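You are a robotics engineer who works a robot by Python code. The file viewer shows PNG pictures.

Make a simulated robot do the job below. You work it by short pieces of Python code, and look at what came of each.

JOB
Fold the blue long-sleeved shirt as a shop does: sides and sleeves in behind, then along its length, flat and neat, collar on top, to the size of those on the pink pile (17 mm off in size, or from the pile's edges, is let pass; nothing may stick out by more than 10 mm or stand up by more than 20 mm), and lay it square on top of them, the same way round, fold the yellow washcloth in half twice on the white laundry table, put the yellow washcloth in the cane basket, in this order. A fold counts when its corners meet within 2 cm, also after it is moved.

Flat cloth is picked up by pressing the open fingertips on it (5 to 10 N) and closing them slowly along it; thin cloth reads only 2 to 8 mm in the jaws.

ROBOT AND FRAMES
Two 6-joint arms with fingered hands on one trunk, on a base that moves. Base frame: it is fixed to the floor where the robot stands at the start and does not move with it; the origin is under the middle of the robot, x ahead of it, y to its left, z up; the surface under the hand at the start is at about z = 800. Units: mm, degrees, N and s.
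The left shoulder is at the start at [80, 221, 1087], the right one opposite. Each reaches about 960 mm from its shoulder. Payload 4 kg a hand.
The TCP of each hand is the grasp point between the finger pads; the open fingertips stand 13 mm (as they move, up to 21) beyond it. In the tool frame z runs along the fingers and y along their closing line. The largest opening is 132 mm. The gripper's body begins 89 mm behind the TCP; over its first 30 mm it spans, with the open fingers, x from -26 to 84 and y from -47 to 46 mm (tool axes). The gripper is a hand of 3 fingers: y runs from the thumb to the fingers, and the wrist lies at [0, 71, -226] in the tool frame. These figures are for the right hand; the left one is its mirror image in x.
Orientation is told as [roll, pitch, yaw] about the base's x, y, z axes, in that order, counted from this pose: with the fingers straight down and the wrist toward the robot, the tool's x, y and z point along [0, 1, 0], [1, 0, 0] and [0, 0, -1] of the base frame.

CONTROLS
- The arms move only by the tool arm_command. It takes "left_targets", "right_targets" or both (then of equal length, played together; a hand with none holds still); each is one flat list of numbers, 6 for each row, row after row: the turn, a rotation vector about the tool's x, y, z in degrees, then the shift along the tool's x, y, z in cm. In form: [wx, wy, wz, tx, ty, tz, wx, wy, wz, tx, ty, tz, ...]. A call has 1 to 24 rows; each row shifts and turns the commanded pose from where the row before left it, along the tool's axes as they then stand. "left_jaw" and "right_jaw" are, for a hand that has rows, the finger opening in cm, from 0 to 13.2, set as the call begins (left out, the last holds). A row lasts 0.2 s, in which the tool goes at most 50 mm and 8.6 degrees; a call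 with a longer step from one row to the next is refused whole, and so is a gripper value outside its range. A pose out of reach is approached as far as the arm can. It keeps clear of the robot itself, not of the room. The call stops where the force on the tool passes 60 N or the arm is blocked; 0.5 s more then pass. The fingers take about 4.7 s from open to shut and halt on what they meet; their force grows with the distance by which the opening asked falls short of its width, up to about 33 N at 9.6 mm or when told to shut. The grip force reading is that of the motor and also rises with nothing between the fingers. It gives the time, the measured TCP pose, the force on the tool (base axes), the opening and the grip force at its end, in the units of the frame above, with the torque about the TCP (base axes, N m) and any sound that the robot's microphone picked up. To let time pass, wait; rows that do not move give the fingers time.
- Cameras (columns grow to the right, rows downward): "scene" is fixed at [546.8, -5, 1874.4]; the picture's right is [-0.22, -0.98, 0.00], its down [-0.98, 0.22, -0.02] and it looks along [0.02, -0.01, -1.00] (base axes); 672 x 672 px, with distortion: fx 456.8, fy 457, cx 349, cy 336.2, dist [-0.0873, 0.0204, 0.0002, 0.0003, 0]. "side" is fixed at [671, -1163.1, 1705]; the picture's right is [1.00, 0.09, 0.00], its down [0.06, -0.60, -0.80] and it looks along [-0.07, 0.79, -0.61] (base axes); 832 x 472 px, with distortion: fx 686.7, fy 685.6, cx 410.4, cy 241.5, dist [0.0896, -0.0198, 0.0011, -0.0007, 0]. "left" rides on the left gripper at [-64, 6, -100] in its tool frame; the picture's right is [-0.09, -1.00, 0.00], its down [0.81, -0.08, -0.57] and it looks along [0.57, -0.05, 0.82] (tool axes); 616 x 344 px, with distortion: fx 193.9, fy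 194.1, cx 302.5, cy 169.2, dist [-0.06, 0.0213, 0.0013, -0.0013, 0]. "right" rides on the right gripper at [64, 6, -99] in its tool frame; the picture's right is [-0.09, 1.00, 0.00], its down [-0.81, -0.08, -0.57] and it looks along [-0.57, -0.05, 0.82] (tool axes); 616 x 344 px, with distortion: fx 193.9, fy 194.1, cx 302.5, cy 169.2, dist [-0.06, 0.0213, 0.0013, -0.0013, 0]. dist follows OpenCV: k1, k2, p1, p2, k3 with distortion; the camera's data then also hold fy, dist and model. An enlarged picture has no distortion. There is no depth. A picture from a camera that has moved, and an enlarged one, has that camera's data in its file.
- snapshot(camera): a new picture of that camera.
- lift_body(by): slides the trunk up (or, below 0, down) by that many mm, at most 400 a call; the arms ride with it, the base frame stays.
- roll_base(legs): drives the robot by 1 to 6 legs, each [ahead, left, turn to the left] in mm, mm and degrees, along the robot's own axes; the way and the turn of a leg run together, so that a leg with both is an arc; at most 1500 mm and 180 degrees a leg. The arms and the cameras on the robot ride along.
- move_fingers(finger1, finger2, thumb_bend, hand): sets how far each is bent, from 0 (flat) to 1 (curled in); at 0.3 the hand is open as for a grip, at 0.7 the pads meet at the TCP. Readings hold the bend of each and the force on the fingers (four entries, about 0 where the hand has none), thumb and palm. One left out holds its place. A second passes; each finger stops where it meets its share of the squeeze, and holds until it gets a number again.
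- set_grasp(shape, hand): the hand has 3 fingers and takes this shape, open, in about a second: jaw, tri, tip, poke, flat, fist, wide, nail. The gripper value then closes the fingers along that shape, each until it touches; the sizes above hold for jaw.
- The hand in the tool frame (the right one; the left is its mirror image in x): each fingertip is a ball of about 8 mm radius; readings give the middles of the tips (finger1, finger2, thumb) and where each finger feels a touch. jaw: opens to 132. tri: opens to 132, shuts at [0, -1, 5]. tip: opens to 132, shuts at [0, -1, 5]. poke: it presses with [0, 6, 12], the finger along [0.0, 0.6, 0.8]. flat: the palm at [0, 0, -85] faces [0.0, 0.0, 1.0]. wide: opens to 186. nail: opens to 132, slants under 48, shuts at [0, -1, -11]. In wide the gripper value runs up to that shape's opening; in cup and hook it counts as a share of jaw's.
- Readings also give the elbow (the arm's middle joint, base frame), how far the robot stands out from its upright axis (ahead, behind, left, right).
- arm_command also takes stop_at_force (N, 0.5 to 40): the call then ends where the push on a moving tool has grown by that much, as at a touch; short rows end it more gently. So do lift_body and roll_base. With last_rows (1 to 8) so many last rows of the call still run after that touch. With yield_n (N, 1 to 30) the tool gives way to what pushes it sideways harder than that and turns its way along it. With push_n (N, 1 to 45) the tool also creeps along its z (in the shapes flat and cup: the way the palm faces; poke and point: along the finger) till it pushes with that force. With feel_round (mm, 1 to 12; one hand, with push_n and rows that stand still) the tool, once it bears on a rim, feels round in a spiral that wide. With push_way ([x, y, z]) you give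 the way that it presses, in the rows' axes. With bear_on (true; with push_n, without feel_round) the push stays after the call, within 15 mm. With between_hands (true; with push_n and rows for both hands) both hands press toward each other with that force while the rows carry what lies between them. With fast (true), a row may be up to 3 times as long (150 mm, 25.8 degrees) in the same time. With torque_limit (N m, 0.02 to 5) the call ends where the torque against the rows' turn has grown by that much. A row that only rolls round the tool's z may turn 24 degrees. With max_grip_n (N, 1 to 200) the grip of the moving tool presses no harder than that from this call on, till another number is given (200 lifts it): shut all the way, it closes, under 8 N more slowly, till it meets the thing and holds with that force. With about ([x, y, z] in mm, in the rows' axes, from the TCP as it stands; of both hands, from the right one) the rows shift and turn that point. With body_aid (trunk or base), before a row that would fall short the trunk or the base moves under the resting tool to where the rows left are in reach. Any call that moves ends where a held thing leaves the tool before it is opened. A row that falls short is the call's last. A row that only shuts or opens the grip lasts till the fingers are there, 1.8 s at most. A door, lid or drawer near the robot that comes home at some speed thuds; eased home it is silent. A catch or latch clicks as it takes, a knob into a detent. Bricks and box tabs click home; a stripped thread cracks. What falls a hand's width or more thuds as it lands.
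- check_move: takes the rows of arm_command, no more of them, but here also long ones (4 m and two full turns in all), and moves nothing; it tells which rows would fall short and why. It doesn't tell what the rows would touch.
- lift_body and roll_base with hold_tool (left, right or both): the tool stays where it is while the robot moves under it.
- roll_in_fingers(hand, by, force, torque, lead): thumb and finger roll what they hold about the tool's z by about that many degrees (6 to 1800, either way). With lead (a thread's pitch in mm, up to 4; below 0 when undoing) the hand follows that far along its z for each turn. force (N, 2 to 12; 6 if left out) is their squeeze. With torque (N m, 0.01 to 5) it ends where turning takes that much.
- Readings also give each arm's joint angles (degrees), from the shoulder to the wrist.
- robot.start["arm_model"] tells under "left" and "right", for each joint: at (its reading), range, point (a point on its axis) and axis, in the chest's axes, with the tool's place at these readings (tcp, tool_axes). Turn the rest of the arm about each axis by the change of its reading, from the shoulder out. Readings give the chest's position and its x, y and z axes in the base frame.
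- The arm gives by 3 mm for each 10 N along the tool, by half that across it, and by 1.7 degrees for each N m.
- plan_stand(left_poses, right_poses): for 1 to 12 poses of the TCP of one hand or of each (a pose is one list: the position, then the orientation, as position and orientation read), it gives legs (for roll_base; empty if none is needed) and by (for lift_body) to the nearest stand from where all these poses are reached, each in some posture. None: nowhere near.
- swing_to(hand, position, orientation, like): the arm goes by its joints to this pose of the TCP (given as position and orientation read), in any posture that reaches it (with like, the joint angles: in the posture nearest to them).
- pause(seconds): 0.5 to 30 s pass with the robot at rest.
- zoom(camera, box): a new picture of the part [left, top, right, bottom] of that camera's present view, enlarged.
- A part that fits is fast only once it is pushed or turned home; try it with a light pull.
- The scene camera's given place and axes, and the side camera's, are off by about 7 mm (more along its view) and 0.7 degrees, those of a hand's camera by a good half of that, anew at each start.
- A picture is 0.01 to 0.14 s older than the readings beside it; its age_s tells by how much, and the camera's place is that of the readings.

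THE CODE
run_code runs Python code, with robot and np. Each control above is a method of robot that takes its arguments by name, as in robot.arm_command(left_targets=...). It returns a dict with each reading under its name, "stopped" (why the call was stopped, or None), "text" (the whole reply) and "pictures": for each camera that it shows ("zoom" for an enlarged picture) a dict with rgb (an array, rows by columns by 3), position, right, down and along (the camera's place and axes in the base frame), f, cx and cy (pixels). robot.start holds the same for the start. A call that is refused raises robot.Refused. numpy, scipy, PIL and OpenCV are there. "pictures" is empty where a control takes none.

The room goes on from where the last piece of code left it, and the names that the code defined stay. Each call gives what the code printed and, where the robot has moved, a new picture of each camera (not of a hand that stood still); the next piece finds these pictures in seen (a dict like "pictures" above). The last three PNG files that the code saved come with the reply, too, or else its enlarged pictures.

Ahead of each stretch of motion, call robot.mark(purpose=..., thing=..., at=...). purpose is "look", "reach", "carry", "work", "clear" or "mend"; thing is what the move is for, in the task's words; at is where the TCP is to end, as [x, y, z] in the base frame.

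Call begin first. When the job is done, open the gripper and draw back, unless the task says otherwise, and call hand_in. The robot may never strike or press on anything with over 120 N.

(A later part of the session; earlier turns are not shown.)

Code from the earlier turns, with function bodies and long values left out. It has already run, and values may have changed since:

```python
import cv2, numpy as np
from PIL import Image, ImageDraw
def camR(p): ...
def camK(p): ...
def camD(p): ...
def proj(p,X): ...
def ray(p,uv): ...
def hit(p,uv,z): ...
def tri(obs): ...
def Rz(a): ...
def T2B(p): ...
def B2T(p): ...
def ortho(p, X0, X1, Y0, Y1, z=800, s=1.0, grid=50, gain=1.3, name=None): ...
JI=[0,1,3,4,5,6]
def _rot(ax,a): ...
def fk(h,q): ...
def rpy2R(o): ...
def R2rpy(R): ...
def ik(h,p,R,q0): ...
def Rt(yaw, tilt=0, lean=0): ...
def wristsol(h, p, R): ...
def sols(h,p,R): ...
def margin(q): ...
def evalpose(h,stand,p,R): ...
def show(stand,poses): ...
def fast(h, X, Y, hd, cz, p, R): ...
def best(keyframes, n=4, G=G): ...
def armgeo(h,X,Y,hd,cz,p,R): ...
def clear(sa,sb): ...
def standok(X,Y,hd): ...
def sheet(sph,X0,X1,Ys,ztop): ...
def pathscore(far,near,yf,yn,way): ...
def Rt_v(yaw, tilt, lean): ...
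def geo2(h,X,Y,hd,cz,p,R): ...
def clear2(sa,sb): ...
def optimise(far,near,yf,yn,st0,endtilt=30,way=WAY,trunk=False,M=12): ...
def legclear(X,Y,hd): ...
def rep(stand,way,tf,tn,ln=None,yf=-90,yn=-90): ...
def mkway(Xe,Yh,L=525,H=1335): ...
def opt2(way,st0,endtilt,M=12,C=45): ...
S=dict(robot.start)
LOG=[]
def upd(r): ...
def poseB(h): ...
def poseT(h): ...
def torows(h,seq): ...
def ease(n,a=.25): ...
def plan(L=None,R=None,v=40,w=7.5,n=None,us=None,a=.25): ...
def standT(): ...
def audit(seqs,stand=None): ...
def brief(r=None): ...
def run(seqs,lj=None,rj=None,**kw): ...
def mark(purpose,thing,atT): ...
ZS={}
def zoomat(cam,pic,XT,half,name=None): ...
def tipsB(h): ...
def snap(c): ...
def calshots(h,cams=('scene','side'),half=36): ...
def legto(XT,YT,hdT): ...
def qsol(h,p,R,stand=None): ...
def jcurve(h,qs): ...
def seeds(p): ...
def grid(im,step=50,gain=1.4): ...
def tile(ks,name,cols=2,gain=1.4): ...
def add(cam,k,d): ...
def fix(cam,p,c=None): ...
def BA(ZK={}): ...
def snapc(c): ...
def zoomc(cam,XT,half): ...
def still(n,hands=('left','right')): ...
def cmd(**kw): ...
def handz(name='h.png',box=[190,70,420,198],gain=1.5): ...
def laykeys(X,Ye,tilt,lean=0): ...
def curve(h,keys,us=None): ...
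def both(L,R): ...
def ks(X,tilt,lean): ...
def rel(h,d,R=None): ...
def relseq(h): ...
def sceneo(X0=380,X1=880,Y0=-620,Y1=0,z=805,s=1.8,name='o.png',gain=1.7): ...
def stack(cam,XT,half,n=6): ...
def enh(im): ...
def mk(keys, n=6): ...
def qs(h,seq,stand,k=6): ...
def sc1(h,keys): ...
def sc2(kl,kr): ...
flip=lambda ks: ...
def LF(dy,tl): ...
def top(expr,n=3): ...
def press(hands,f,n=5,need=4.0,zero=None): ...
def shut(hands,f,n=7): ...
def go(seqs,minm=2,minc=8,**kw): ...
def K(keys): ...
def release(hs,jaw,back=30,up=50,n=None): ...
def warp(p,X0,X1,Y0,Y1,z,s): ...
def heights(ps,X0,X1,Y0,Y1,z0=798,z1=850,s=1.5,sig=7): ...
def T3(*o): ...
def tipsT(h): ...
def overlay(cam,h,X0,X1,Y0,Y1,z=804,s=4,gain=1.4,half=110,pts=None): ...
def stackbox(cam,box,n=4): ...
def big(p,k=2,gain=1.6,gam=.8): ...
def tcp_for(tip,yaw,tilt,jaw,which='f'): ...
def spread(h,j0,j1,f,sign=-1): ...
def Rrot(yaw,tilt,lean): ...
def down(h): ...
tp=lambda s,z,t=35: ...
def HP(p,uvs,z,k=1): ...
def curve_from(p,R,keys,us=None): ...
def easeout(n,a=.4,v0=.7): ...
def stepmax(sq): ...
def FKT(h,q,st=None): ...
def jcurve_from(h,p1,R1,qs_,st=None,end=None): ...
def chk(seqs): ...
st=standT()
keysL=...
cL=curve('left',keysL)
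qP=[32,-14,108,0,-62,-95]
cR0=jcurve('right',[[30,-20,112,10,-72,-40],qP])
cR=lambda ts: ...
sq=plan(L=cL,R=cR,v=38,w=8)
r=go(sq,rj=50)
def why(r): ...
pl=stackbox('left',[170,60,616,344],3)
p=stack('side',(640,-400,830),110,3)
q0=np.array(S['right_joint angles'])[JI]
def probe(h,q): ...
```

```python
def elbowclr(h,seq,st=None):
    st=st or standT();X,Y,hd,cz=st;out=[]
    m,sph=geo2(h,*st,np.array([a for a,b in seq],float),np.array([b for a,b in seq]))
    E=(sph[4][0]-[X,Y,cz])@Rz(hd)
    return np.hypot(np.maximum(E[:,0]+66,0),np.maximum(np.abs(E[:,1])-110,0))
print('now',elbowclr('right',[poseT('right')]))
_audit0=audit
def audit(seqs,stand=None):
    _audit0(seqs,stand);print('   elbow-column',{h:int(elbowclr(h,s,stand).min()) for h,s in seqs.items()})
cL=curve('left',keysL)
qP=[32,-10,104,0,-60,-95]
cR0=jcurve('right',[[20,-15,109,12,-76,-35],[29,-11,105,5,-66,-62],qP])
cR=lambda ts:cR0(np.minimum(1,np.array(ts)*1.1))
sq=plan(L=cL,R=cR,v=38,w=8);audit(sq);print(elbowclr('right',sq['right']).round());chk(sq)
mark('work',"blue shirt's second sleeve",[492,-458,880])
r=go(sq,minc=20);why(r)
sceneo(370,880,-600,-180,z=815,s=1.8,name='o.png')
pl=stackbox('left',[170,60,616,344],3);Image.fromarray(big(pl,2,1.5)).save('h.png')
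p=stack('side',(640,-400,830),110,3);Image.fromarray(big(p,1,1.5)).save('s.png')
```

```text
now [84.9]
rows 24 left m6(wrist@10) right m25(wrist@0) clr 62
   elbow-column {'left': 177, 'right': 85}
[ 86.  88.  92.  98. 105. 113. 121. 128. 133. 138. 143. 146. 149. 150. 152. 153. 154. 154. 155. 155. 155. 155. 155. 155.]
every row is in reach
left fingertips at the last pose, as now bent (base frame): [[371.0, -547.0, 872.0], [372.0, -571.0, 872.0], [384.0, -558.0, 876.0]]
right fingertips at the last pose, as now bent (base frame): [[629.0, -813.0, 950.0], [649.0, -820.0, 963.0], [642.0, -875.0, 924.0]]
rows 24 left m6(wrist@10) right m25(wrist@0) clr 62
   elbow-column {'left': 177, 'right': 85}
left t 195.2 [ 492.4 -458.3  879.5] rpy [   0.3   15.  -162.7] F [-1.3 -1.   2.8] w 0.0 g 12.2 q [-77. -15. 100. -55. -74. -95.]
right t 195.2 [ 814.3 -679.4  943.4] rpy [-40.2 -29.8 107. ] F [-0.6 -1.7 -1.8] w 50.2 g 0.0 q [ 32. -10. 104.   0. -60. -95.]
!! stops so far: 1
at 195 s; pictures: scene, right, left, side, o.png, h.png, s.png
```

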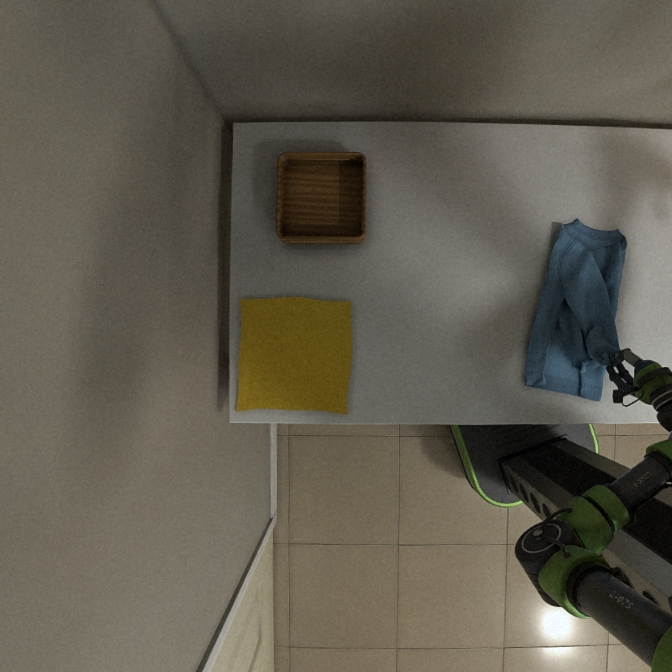

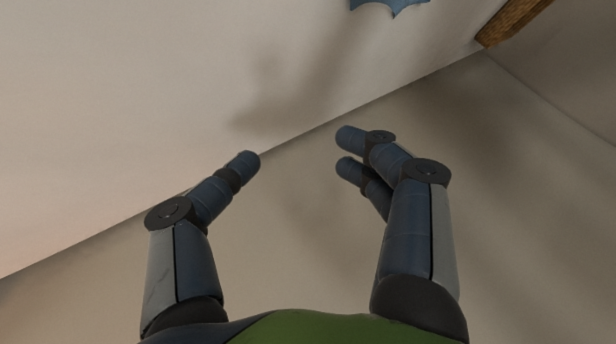

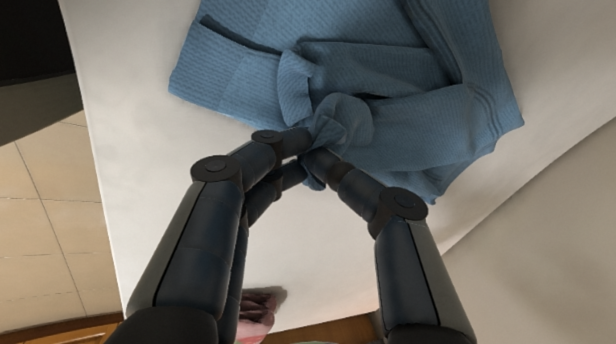

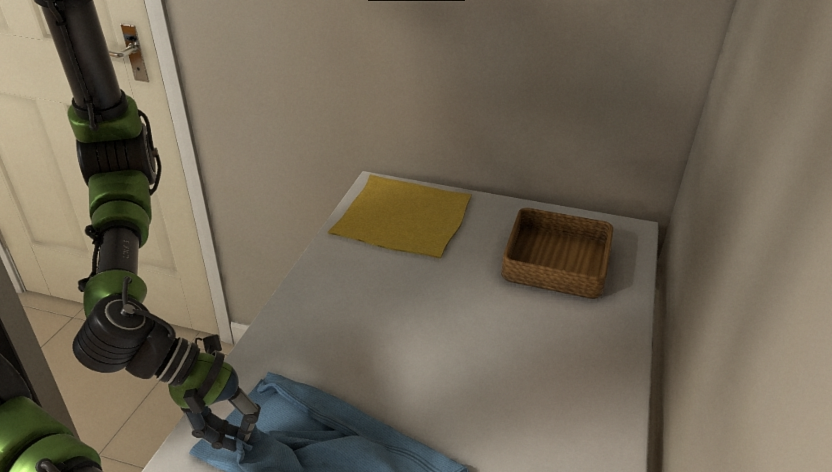

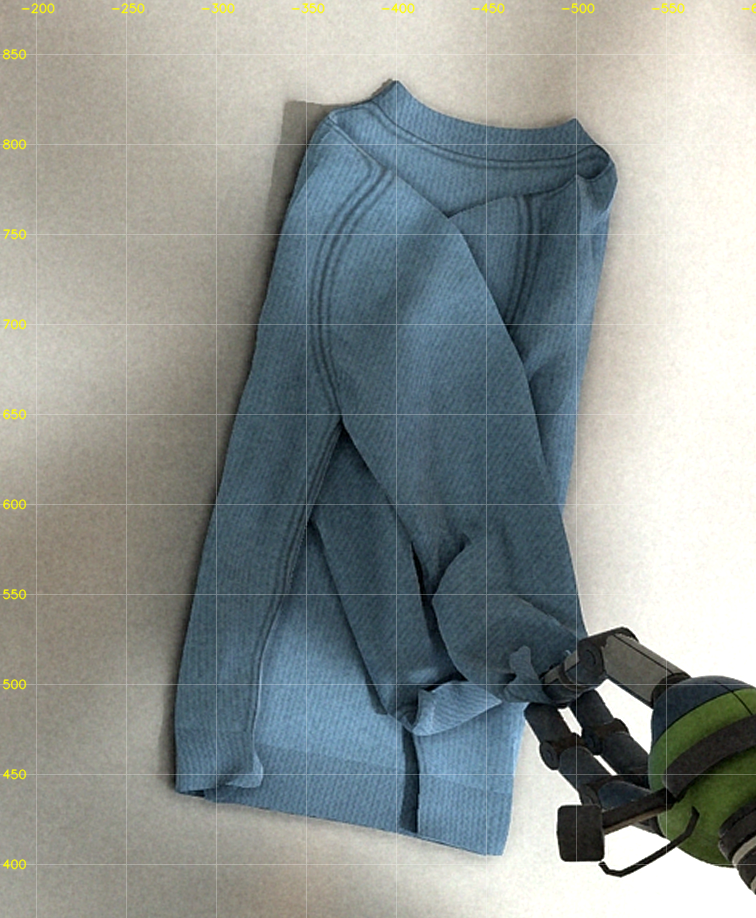

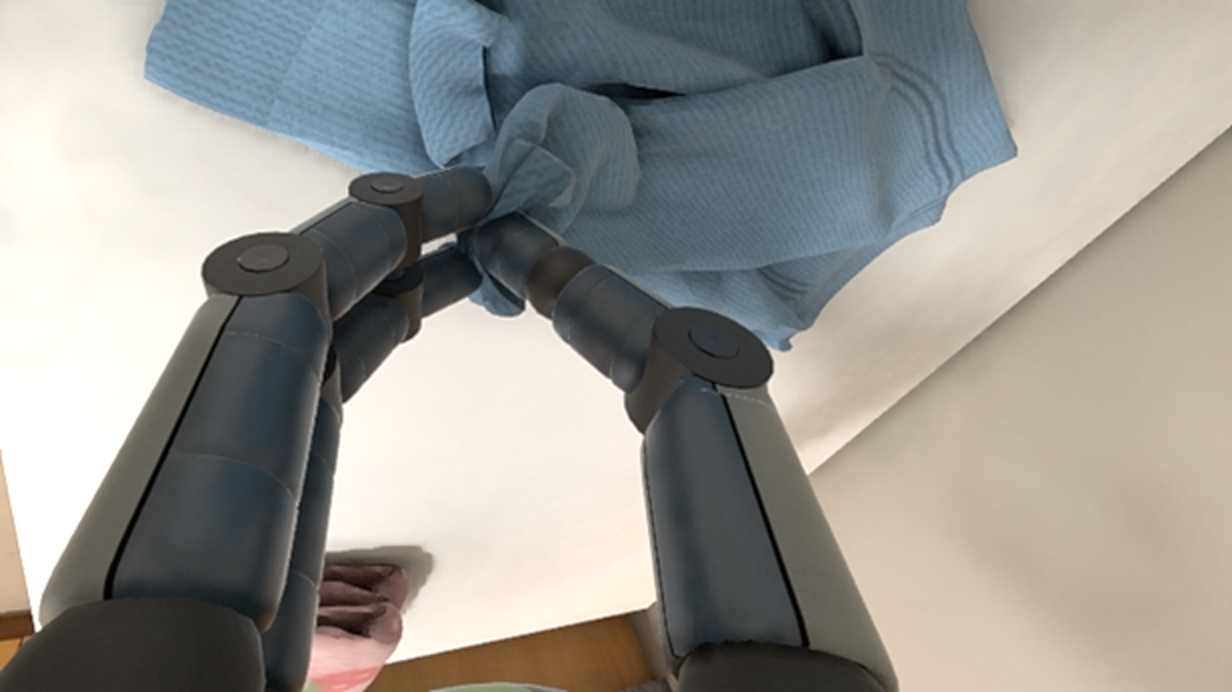

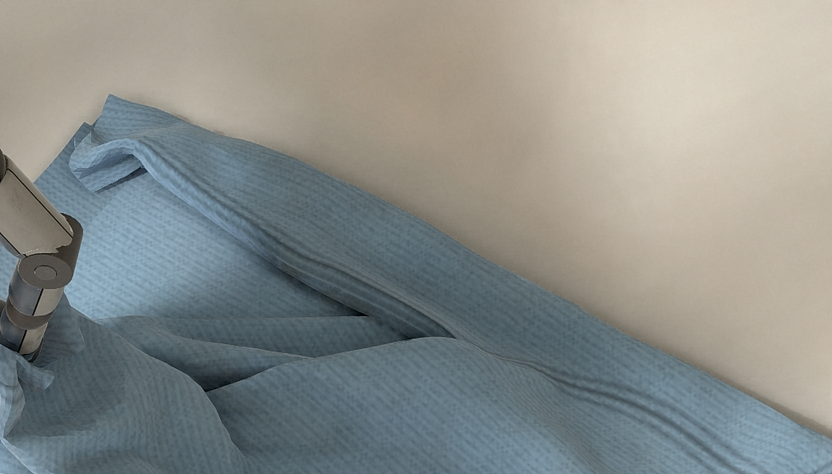

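```python
pl=stackbox('left',[240,20,460,170],5);Image.fromarray(big(pl,2,1.7)).save('h.png')
pc=stack('scene',(510,-420,815),40,6);ortho(pc,400,640,-530,-320,z=815,s=4,grid=20,gain=1.9,name='o.png')
p=stack('side',(510,-400,830),55,5);Image.fromarray(big(p,1,1.6)).save('s.png')
```

```text
at 195 s; pictures: h.png, o.png, s.png
```

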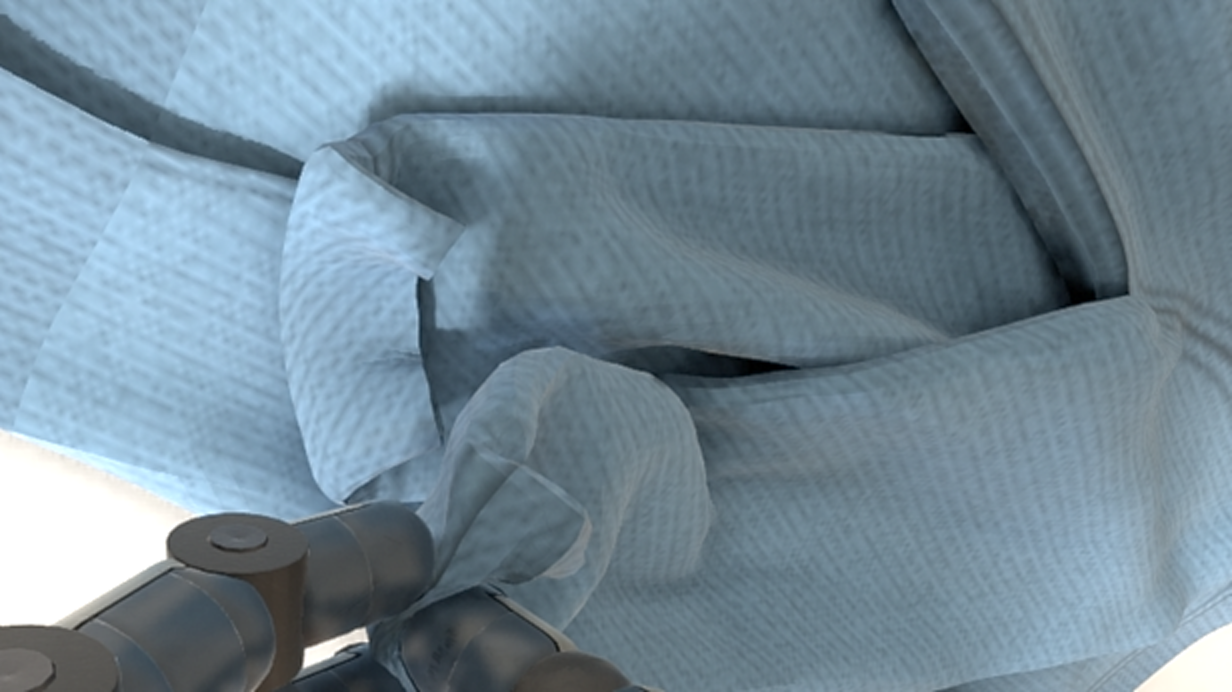

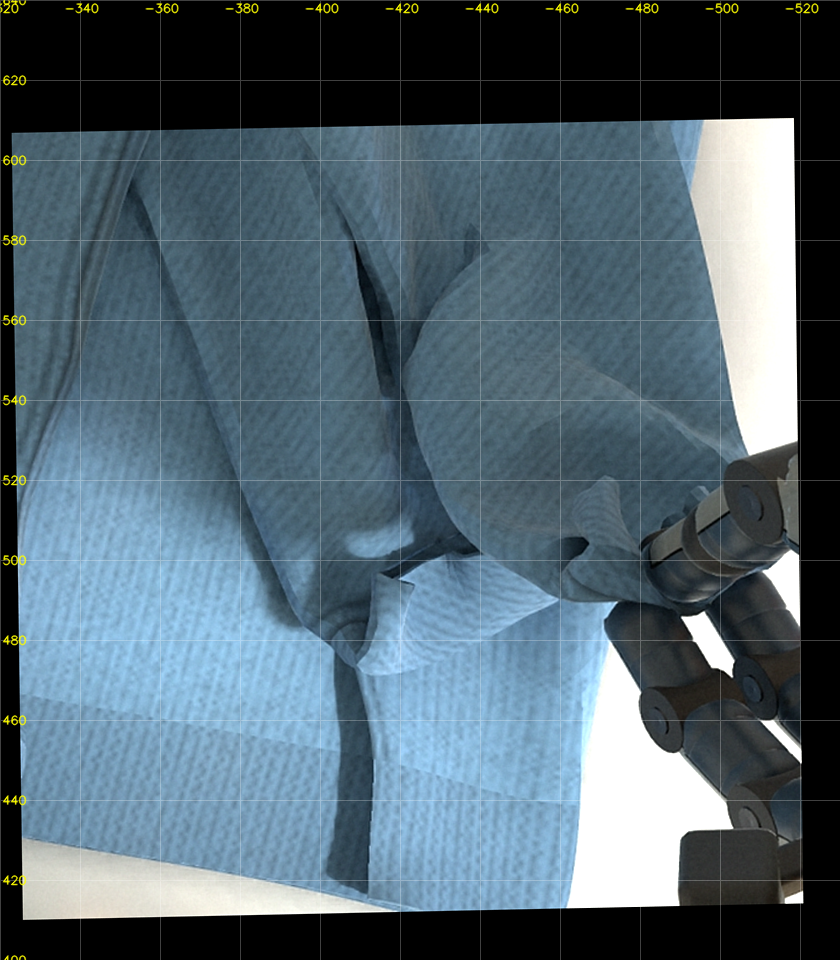

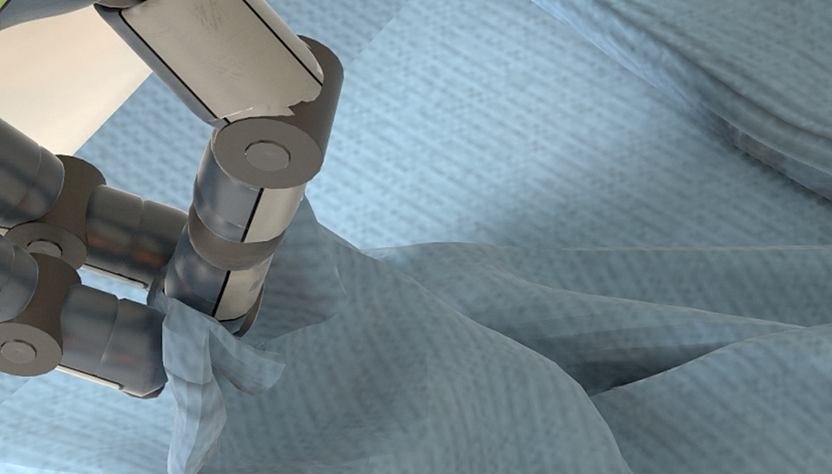

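```python
def SP(p,X,Y,z): return proj(p,T2B([X,Y,z]))[0]
print('cuff1 tip',T3((pl,(465/2,226/2)),(pc,SP(pc,494,-423.5,815))), 'top left',T3((pl,(325/2,147/2)),(pc,SP(pc,474,-409.5,815))),'armpit',T3((pl,(1130/2,295/2)),(snapc('scene'),SP(snapc('scene'),645,-370,815))))
E=np.array([462,-408,846.])
mark('work',"blue shirt's second sleeve",E)
sq=plan(L=K([([474,-432,870],-162,-18),(E,-160,-22)]),v=14);chk(sq)
r=go(sq);why(r)
sceneo(370,880,-600,-180,z=815,s=1.8,name='o.png')
pl=stackbox('left',[170,20,616,300],3);Image.fromarray(big(pl,2,1.5)).save('h.png')
p=stack('side',(560,-400,830),90,3);Image.fromarray(big(p,1,1.5)).save('s.png')
```

```text
cuff1 tip (array([ 493.7, -407.1,  844.1]), np.float64(1.8)) top left (array([ 474.4, -404.5,  824.7]), np.float64(0.2)) armpit (array([ 643.8, -365.2,  825. ]), np.float64(0.2))
every row is in reach
left fingertips at the last pose, as now bent (base frame): [[353.0, -491.0, 838.0], [357.0, -514.0, 839.0], [366.0, -501.0, 845.0]]
rows 7 left m25(yaw@6) clr 92
   elbow-column {'left': 217}
left t 196.9 [ 462.  -408.   846.3] rpy [  -0.3   22.1 -160.3] F [-1.6 -1.   2.7] w 0.0 g 12.1 q [-83. -21.  96. -64. -76. -80.]
right t 196.9 [ 814.2 -679.3  943.4] rpy [-40.2 -29.8 107. ] F [-0.5 -2.  -1.9] w 50.2 g 0.0 q [ 32. -10. 104.   0. -60. -95.]
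!! stops so far: 1
at 197 s; pictures: scene, left, side, o.png, h.png, s.png
```

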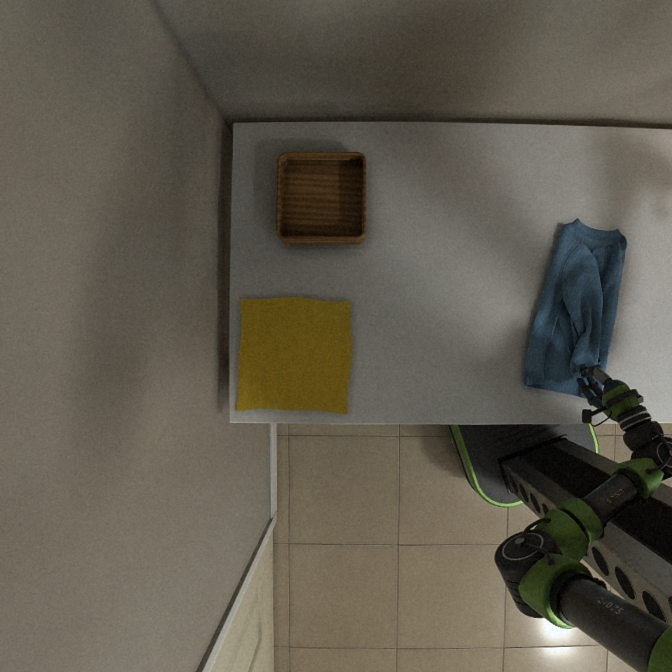

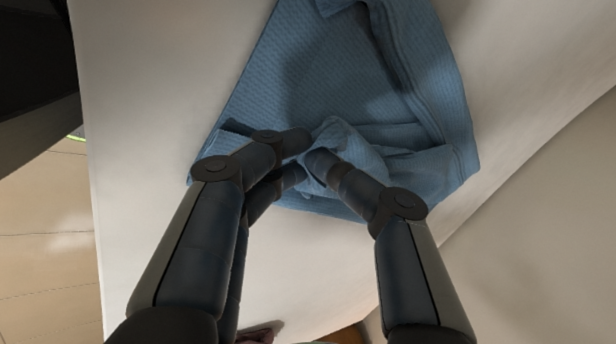

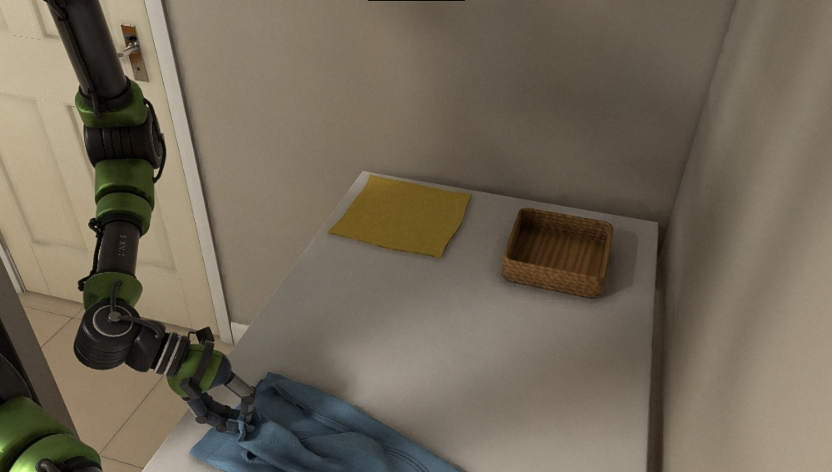

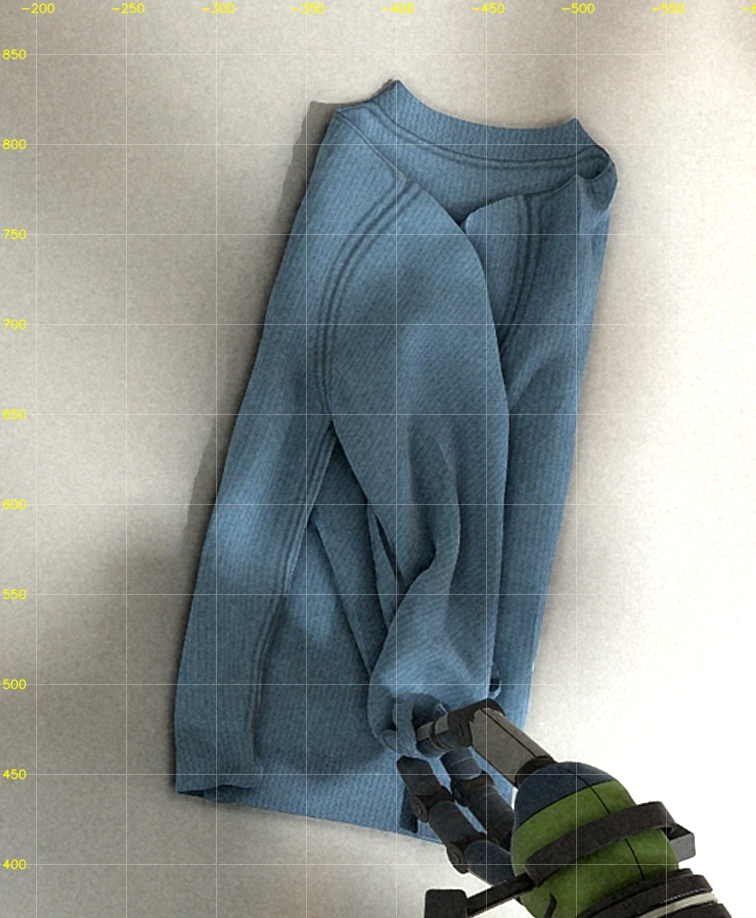

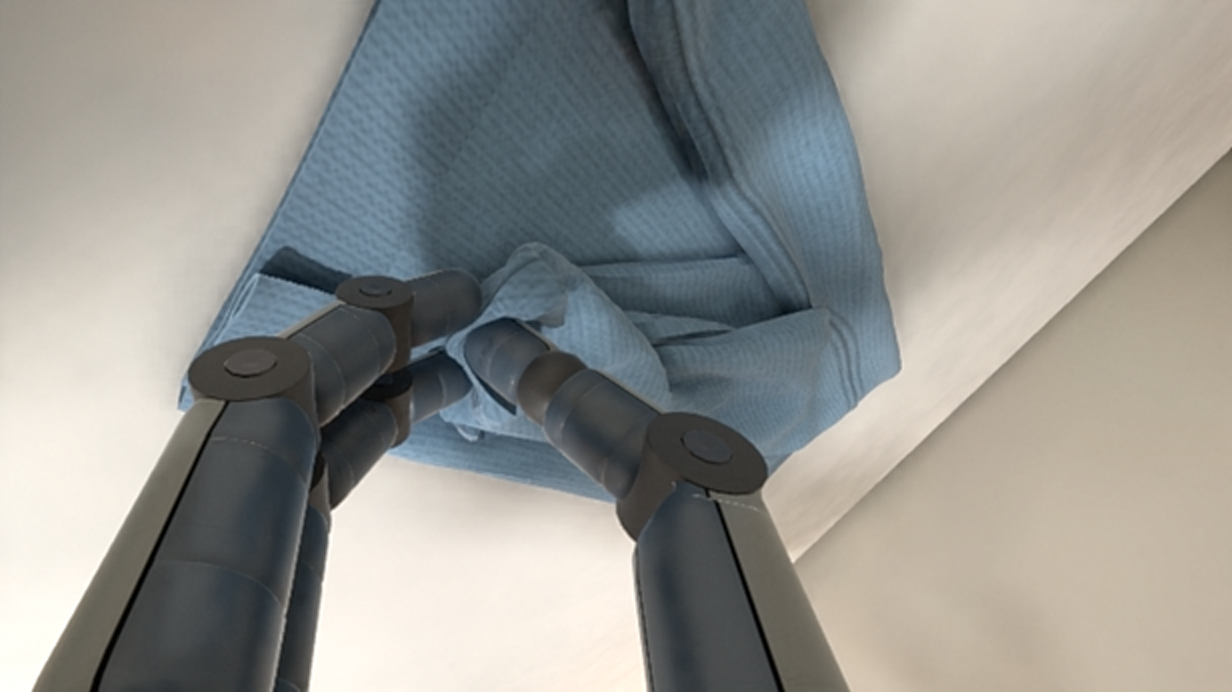

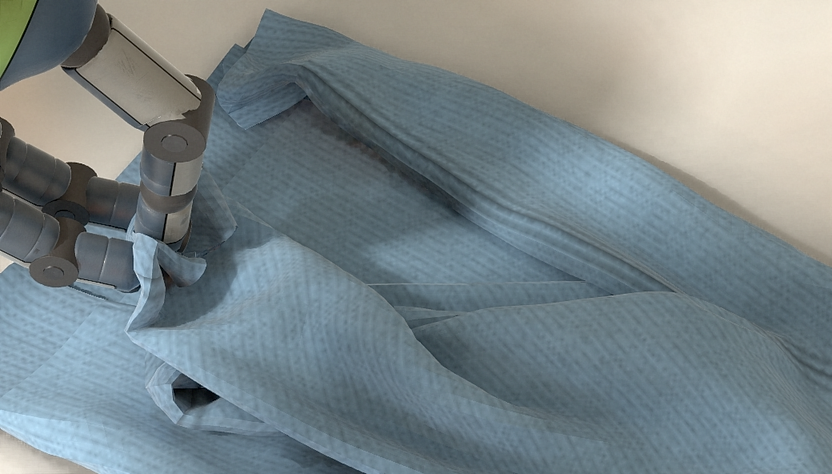

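```python
E=np.array([468,-400,829.])
mark('work',"blue shirt's second sleeve",E)
sq=plan(L=K([(E,-164,-22)]),v=8);r=go(sq);why(r)
dirv=np.array([np.cos(np.radians(-172)),np.sin(np.radians(-172)),0])
rel=[(E+dirv*a+[0,0,z],Rt(y,t)) for a,z,y,t in[(2,0,-164,-21),(6,0,-165,-19),(12,0,-166,-16),(19,0,-167,-12),(27,0,-168,-8),(35,1,-169,-4),(43,2,-170,-1),(51,4,-171,1),(58,9,-172,2),(62,20,-173,2),(61,38,-174,1),(55,58,-175,0),(50,70,-176,0)]]
sq={'left':rel};audit(sq);chk(sq)
mark('clear',"blue shirt's second sleeve",rel[-1][0])
r=go(sq,lj=50);why(r)
sceneo(370,880,-600,-180,z=815,s=1.8,name='o.png')
pl=stackbox('left',[170,20,616,300],3);Image.fromarray(big(pl,2,1.5)).save('h.png')
p=stack('side',(560,-400,830),90,3);Image.fromarray(big(p,1,1.5)).save('s.png')
```

```text
rows 4 left m25(yaw@0) clr 145
   elbow-column {'left': 248}
left t 198.3 [ 468.1 -399.7  828.5] rpy [   0.2   22.1 -163.8] F [-1.7 -0.9  3.1] w 0.0 g 11.7 q [-80. -22.  94. -67. -69. -79.]
right t 198.3 [ 814.1 -679.3  943.5] rpy [-40.2 -29.8 107. ] F [-0.6 -1.8 -1.8] w 50.2 g 0.0 q [ 32. -10. 104.   0. -60. -95.]
!! stops so far: 1
rows 13 left m28(yaw@0) clr 160
   elbow-column {'left': 247}
every row is in reach
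left fingertips at the last pose, as now bent (base frame): [[311.0, -479.0, 893.0], [309.0, -503.0, 893.0], [322.0, -493.0, 895.0]]
rows 13 left m28(yaw@0) clr 160
   elbow-column {'left': 247}
left t 201.5 [ 418.6 -407.   899.4] rpy [  -0.1   -0.1 -176.1] F [-1.4 -1.4  1.3] w 50.6 g 0.1 q [ -69.  -29.  117.  -34.  -66. -120.]
right t 201.5 [ 814.1 -679.3  943.5] rpy [-40.2 -29.8 107. ] F [-0.8 -1.7 -2.1] w 50.2 g 0.0 q [ 32. -10. 104.   0. -60. -95.]
!! stops so far: 1
at 201 s; pictures: scene, left, side, o.png, h.png, s.png
```

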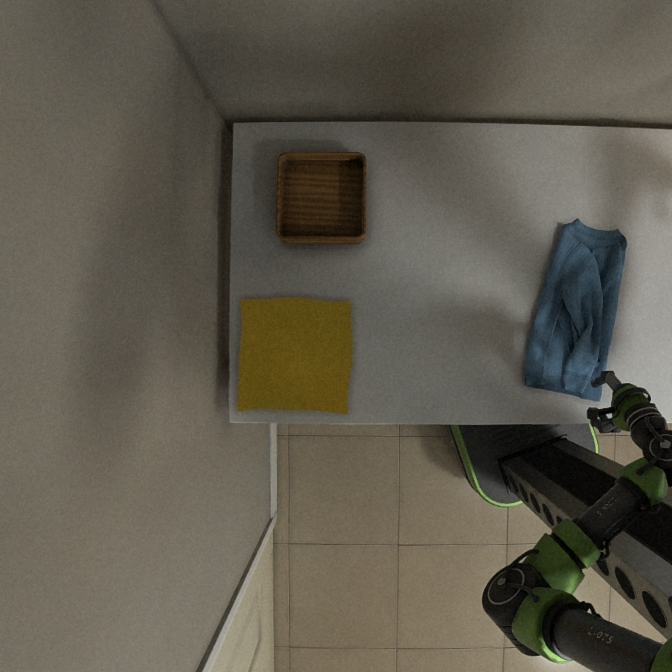

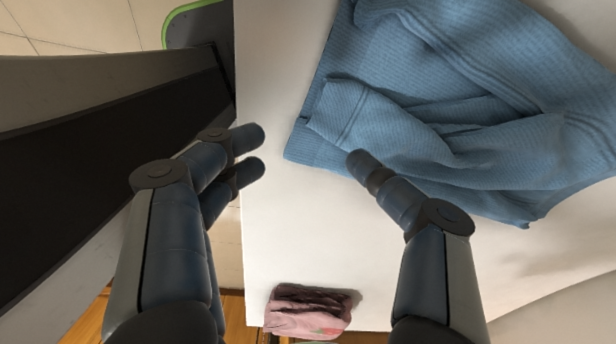

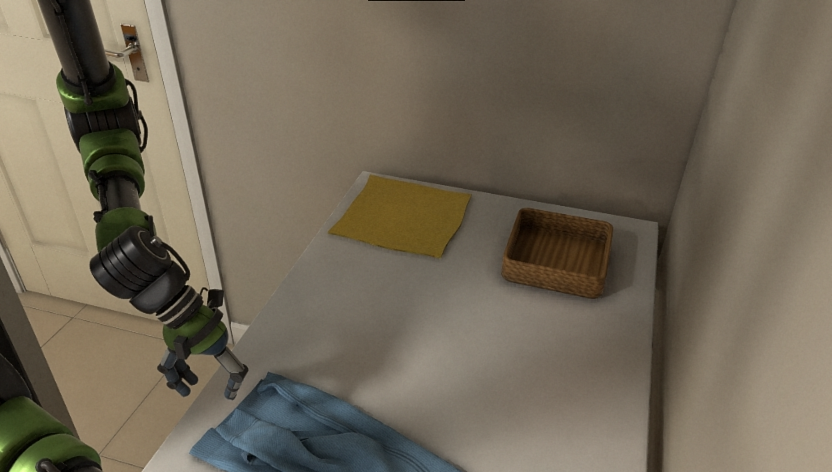

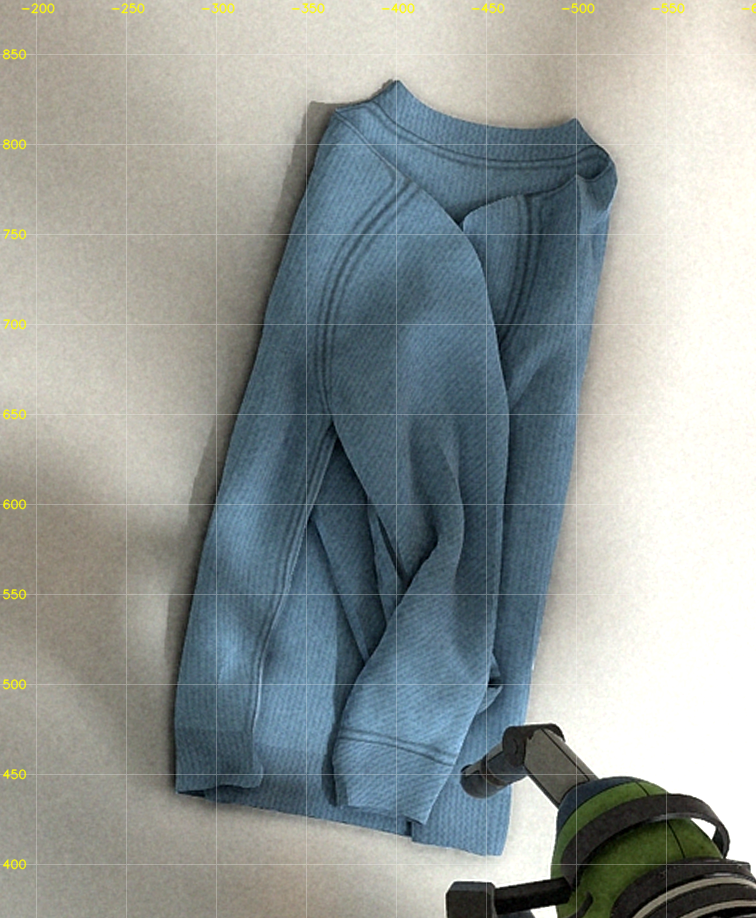

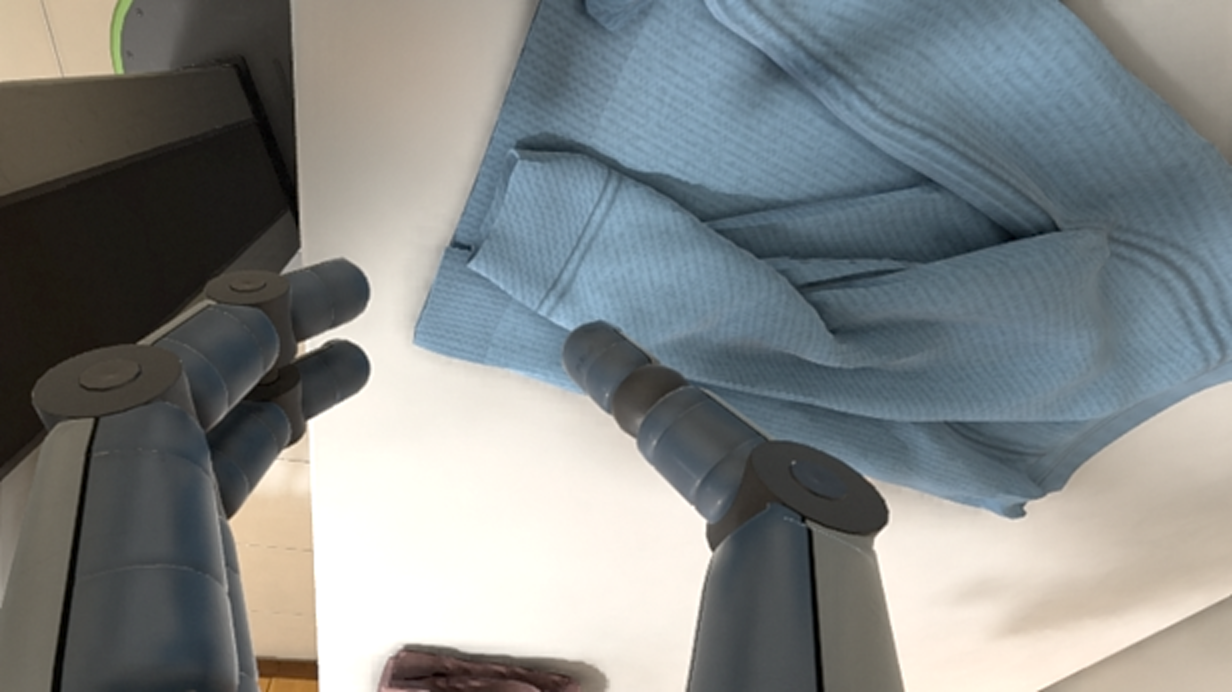

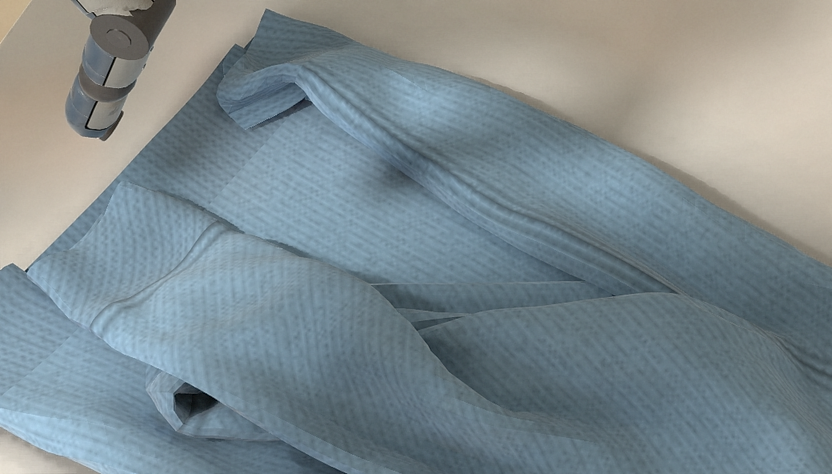

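```python
print(robot.start.get('stands out'), np.array([l['stands out'] for l in LOG if 'stands out' in l]).min(0))
ps=snapc('scene')
ortho(ps,-250,450,-900,-50,z=150,s=1.0,gain=2.2,name='b.png')
pc=stack('scene',(785,-450,808),30,6);ortho(pc,700,860,-560,-330,z=806,s=4.5,grid=10,gain=1.9,name='o.png')
pl2=stackbox('left',[220,280,400,344],4);Image.fromarray(big(pl2,2,1.5)).save('h.png');ZS['pile3']=pl2
```

```text
[540.0, 290.0, 290.0, 290.0] [320. 290. 290. 290.]
at 201 s; pictures: b.png, o.png, h.png
```

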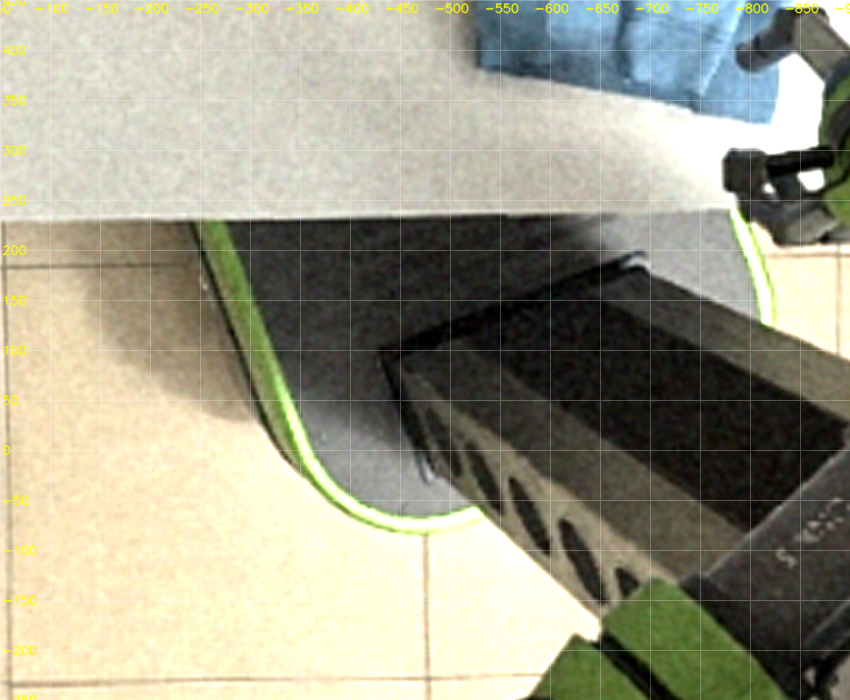

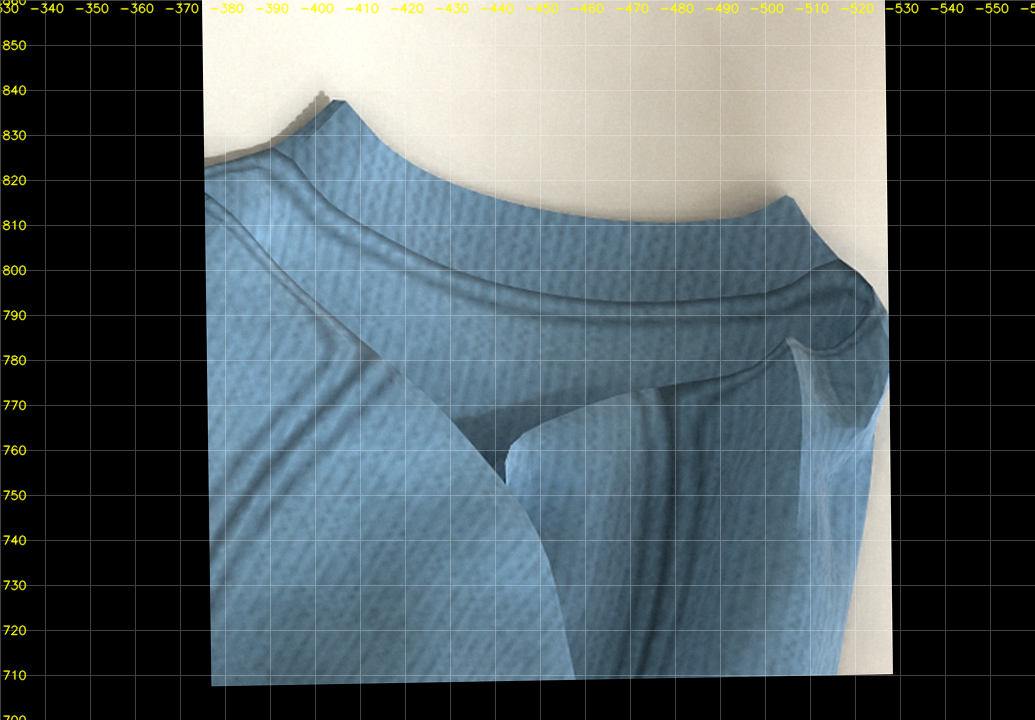

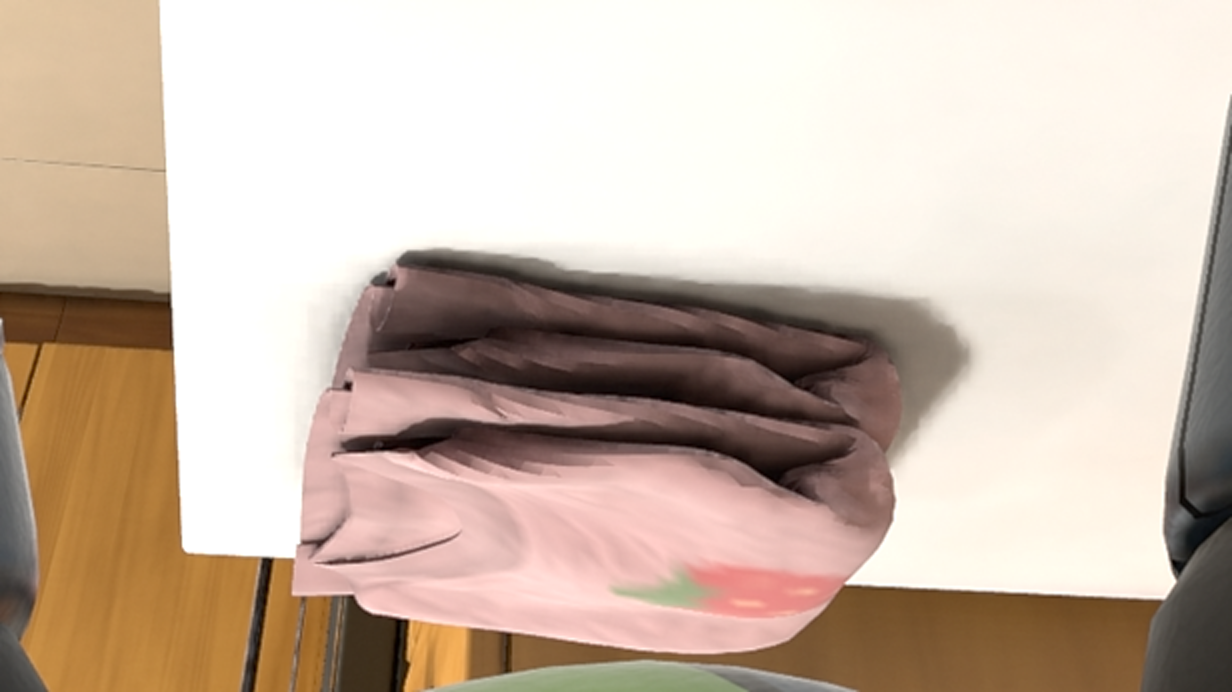

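```python
AX=-12.5;ea=np.array([np.cos(np.radians(AX)),np.sin(np.radians(AX)),0]);el=np.array([-ea[1],ea[0],0]);O=np.array([422,-368,0.])
def SW(s,l,z): return O+ea*s+el*l+[0,0,z]
def toS(p): d=np.array(list(p[:2])+[0])-O;return np.array([d@ea,d@el]).round(1)
for n_,p_ in dict(tipL=(838,-406),tipR=(817,-505),baseL=(827,-390),baseR=(802,-516),shL=(820,-368),shR=(785,-529),hemL=(442,-279),hemR=(405,-461),midL=(620,-306),midR=(590,-494)).items(): print(n_,toS(p_))
def pair(s,l,z,tilt,lean=0,toe=0,lc=0):
    return {'left':(SW(s,lc+l,z),Rt(AX+180+toe,tilt,lean)),'right':(SW(s,lc-l,z),Rt(AX+180-toe,tilt,-lean))}
def show(st,P):
    out=[]
    for h in P:
        r=evalpose(h,st,*P[h]);out.append(None if not r else [q.round().astype(int).tolist() for m,q,_ in r if q[4]<0][0])
    g={h:geo2(h,*st,P[h][0][None],P[h][1][None]) for h in P}
    print(out,'m%.0f'%min(g[h][0].min() for h in P),'clr%.0f'%clear2(g['left'][1],g['right'][1])[0],'elb',[int(elbowclr(h,[P[h]],st)[0]) for h in P])
for sb,cz in((-230,1518),(-270,1480)):
    b=SW(sb,0,0);st2=(b[0],b[1],AX,cz);print(np.round(st2))
    for a in[(375,58,818,0),(370,58,900,0),(230,58,960,-10),(70,58,850,-25),(-30,58,845,0),(200,55,825,42),(200,55,825,42,10),(100,55,1040,0,10)]:
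        print(a,end=' ');show(st2,pair(*a))
```

```text
tipL [414.4  52.9]
tipR [415.3 -48.3]
baseL [400.2  66.2]
baseR [403.  -62.2]
shL [388.6  86.1]
shR [389.2 -78.6]
hemL [ 0.3 91.2]
hemR [  3.5 -94.5]
midL [179.9 103.4]
midR [191.3 -86.7]
[ 197. -318.  -12. 1518.]
(375, 58, 818, 0) [[-20, 21, 52, -22, -36, -147], [-20, 21, 52, -22, -36, -147]] m21 clr12 elb [307, 307]
(370, 58, 900, 0) [[-20, 16, 74, -16, -52, -154], [-20, 16, 74, -16, -52, -154]] m49 clr12 elb [281, 281]
(230, 58, 960, -10) [[-31, -10, 110, -28, -58, -144], [-31, -10, 111, -28, -58, -144]] m36 clr12 elb [173, 173]
(70, 58, 850, -25) [[-69, -27, 99, -71, -64, -81], [-69, -27, 99, -71, -64, -81]] m25 clr12 elb [257, 257]
(-30, 58, 845, 0) [[-72, -30, 109, -41, -70, -96], [-72, -30, 109, -41, -70, -96]] m24 clr12 elb [277, 277]
(200, 55, 825, 42) [[-20, 20, 52, 1, -74, -160], [-20, 20, 52, 1, -74, -160]] m22 clr6 elb [303, 303]
(200, 55, 825, 42, 10) [[-16, 17, 56, 8, -73, -160], [-16, 17, 56, 8, -73, -160]] m26 clr51 elb [295, 295]
(100, 55, 1040, 0, 10) [[-35, -22, 136, -16, -76, -143], [-35, -22, 136, -16, -76, -143]] m11 clr51 elb [180, 180]
[ 158. -310.  -12. 1480.]
(375, 58, 818, 0) [[-18, 26, 51, -19, -39, -151], [-18, 26, 51, -18, -39, -151]] m20 clr12 elb [335, 335]
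(370, 58, 900, 0) [[-18, 22, 71, -14, -55, -157], [-18, 22, 71, -14, -55, -157]] m47 clr12 elb [314, 314]
(230, 58, 960, -10) [[-27, -4, 111, -23, -63, -150], [-27, -4, 111, -23, -63, -150]] m36 clr12 elb [188, 188]
(70, 58, 850, -25) [[-58, -27, 106, -68, -56, -93], [-58, -27, 106, -68, -56, -93]] m31 clr12 elb [236, 236]
(-30, 58, 845, 0) [[-61, -30, 115, -37, -68, -110], [-61, -30, 115, -37, -68, -110]] m29 clr12 elb [252, 252]
(200, 55, 825, 42) [[-19, 25, 51, 1, -78, -161], [-19, 25, 51, 1, -78, -161]] m21 clr6 elb [331, 331]
(200, 55, 825, 42, 10) [[-15, 22, 55, 8, -77, -161], [-15, 22, 55, 8, -77, -161]] m25 clr51 elb [323, 323]
(100, 55, 1040, 0, 10) [[-30, -14, 137, -12, -83, -149], [-30, -14, 137, -12, -83, -149]] m10 clr51 elb [168, 168]
at 201 s; pictures: none, as the robot has not moved
```

```python
b=SW(-230,2,0)
mark('reach',"blue shirt's shoulders",SW(375,58,830))
leg=legto(b[0],b[1],AX);print(leg)
r=upd(robot.roll_base(legs=[leg]));LOG.append(r);brief(r);why(r);print(np.round(standT(),1))
pr=stackbox('right',[0,0,616,344],3);Image.fromarray(big(pr,2,1.3)).save('h.png')
```

```text
[-8.940603947235902, 188.28585453831477, -32.6]
left t 203.7 [ 415.9 -346.6  899.6] rpy [ -0.2  -0.2 150.9] F [-2.   0.2  1.4] w 50.6 g 0.1 q [ -69.  -29.  117.  -34.  -66. -120.]
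right t 203.7 [ 600.6 -790.   942.8] rpy [-40.2 -29.8  74.2] F [-1.6 -0.8 -1.6] w 50.2 g 0.0 q [ 32. -10. 104.   0. -60. -95.]
!! stops so far: 1
[ 199.6 -319.7  -12.6 1518.1]
at 204 s; pictures: scene, right, left, side, h.png
```

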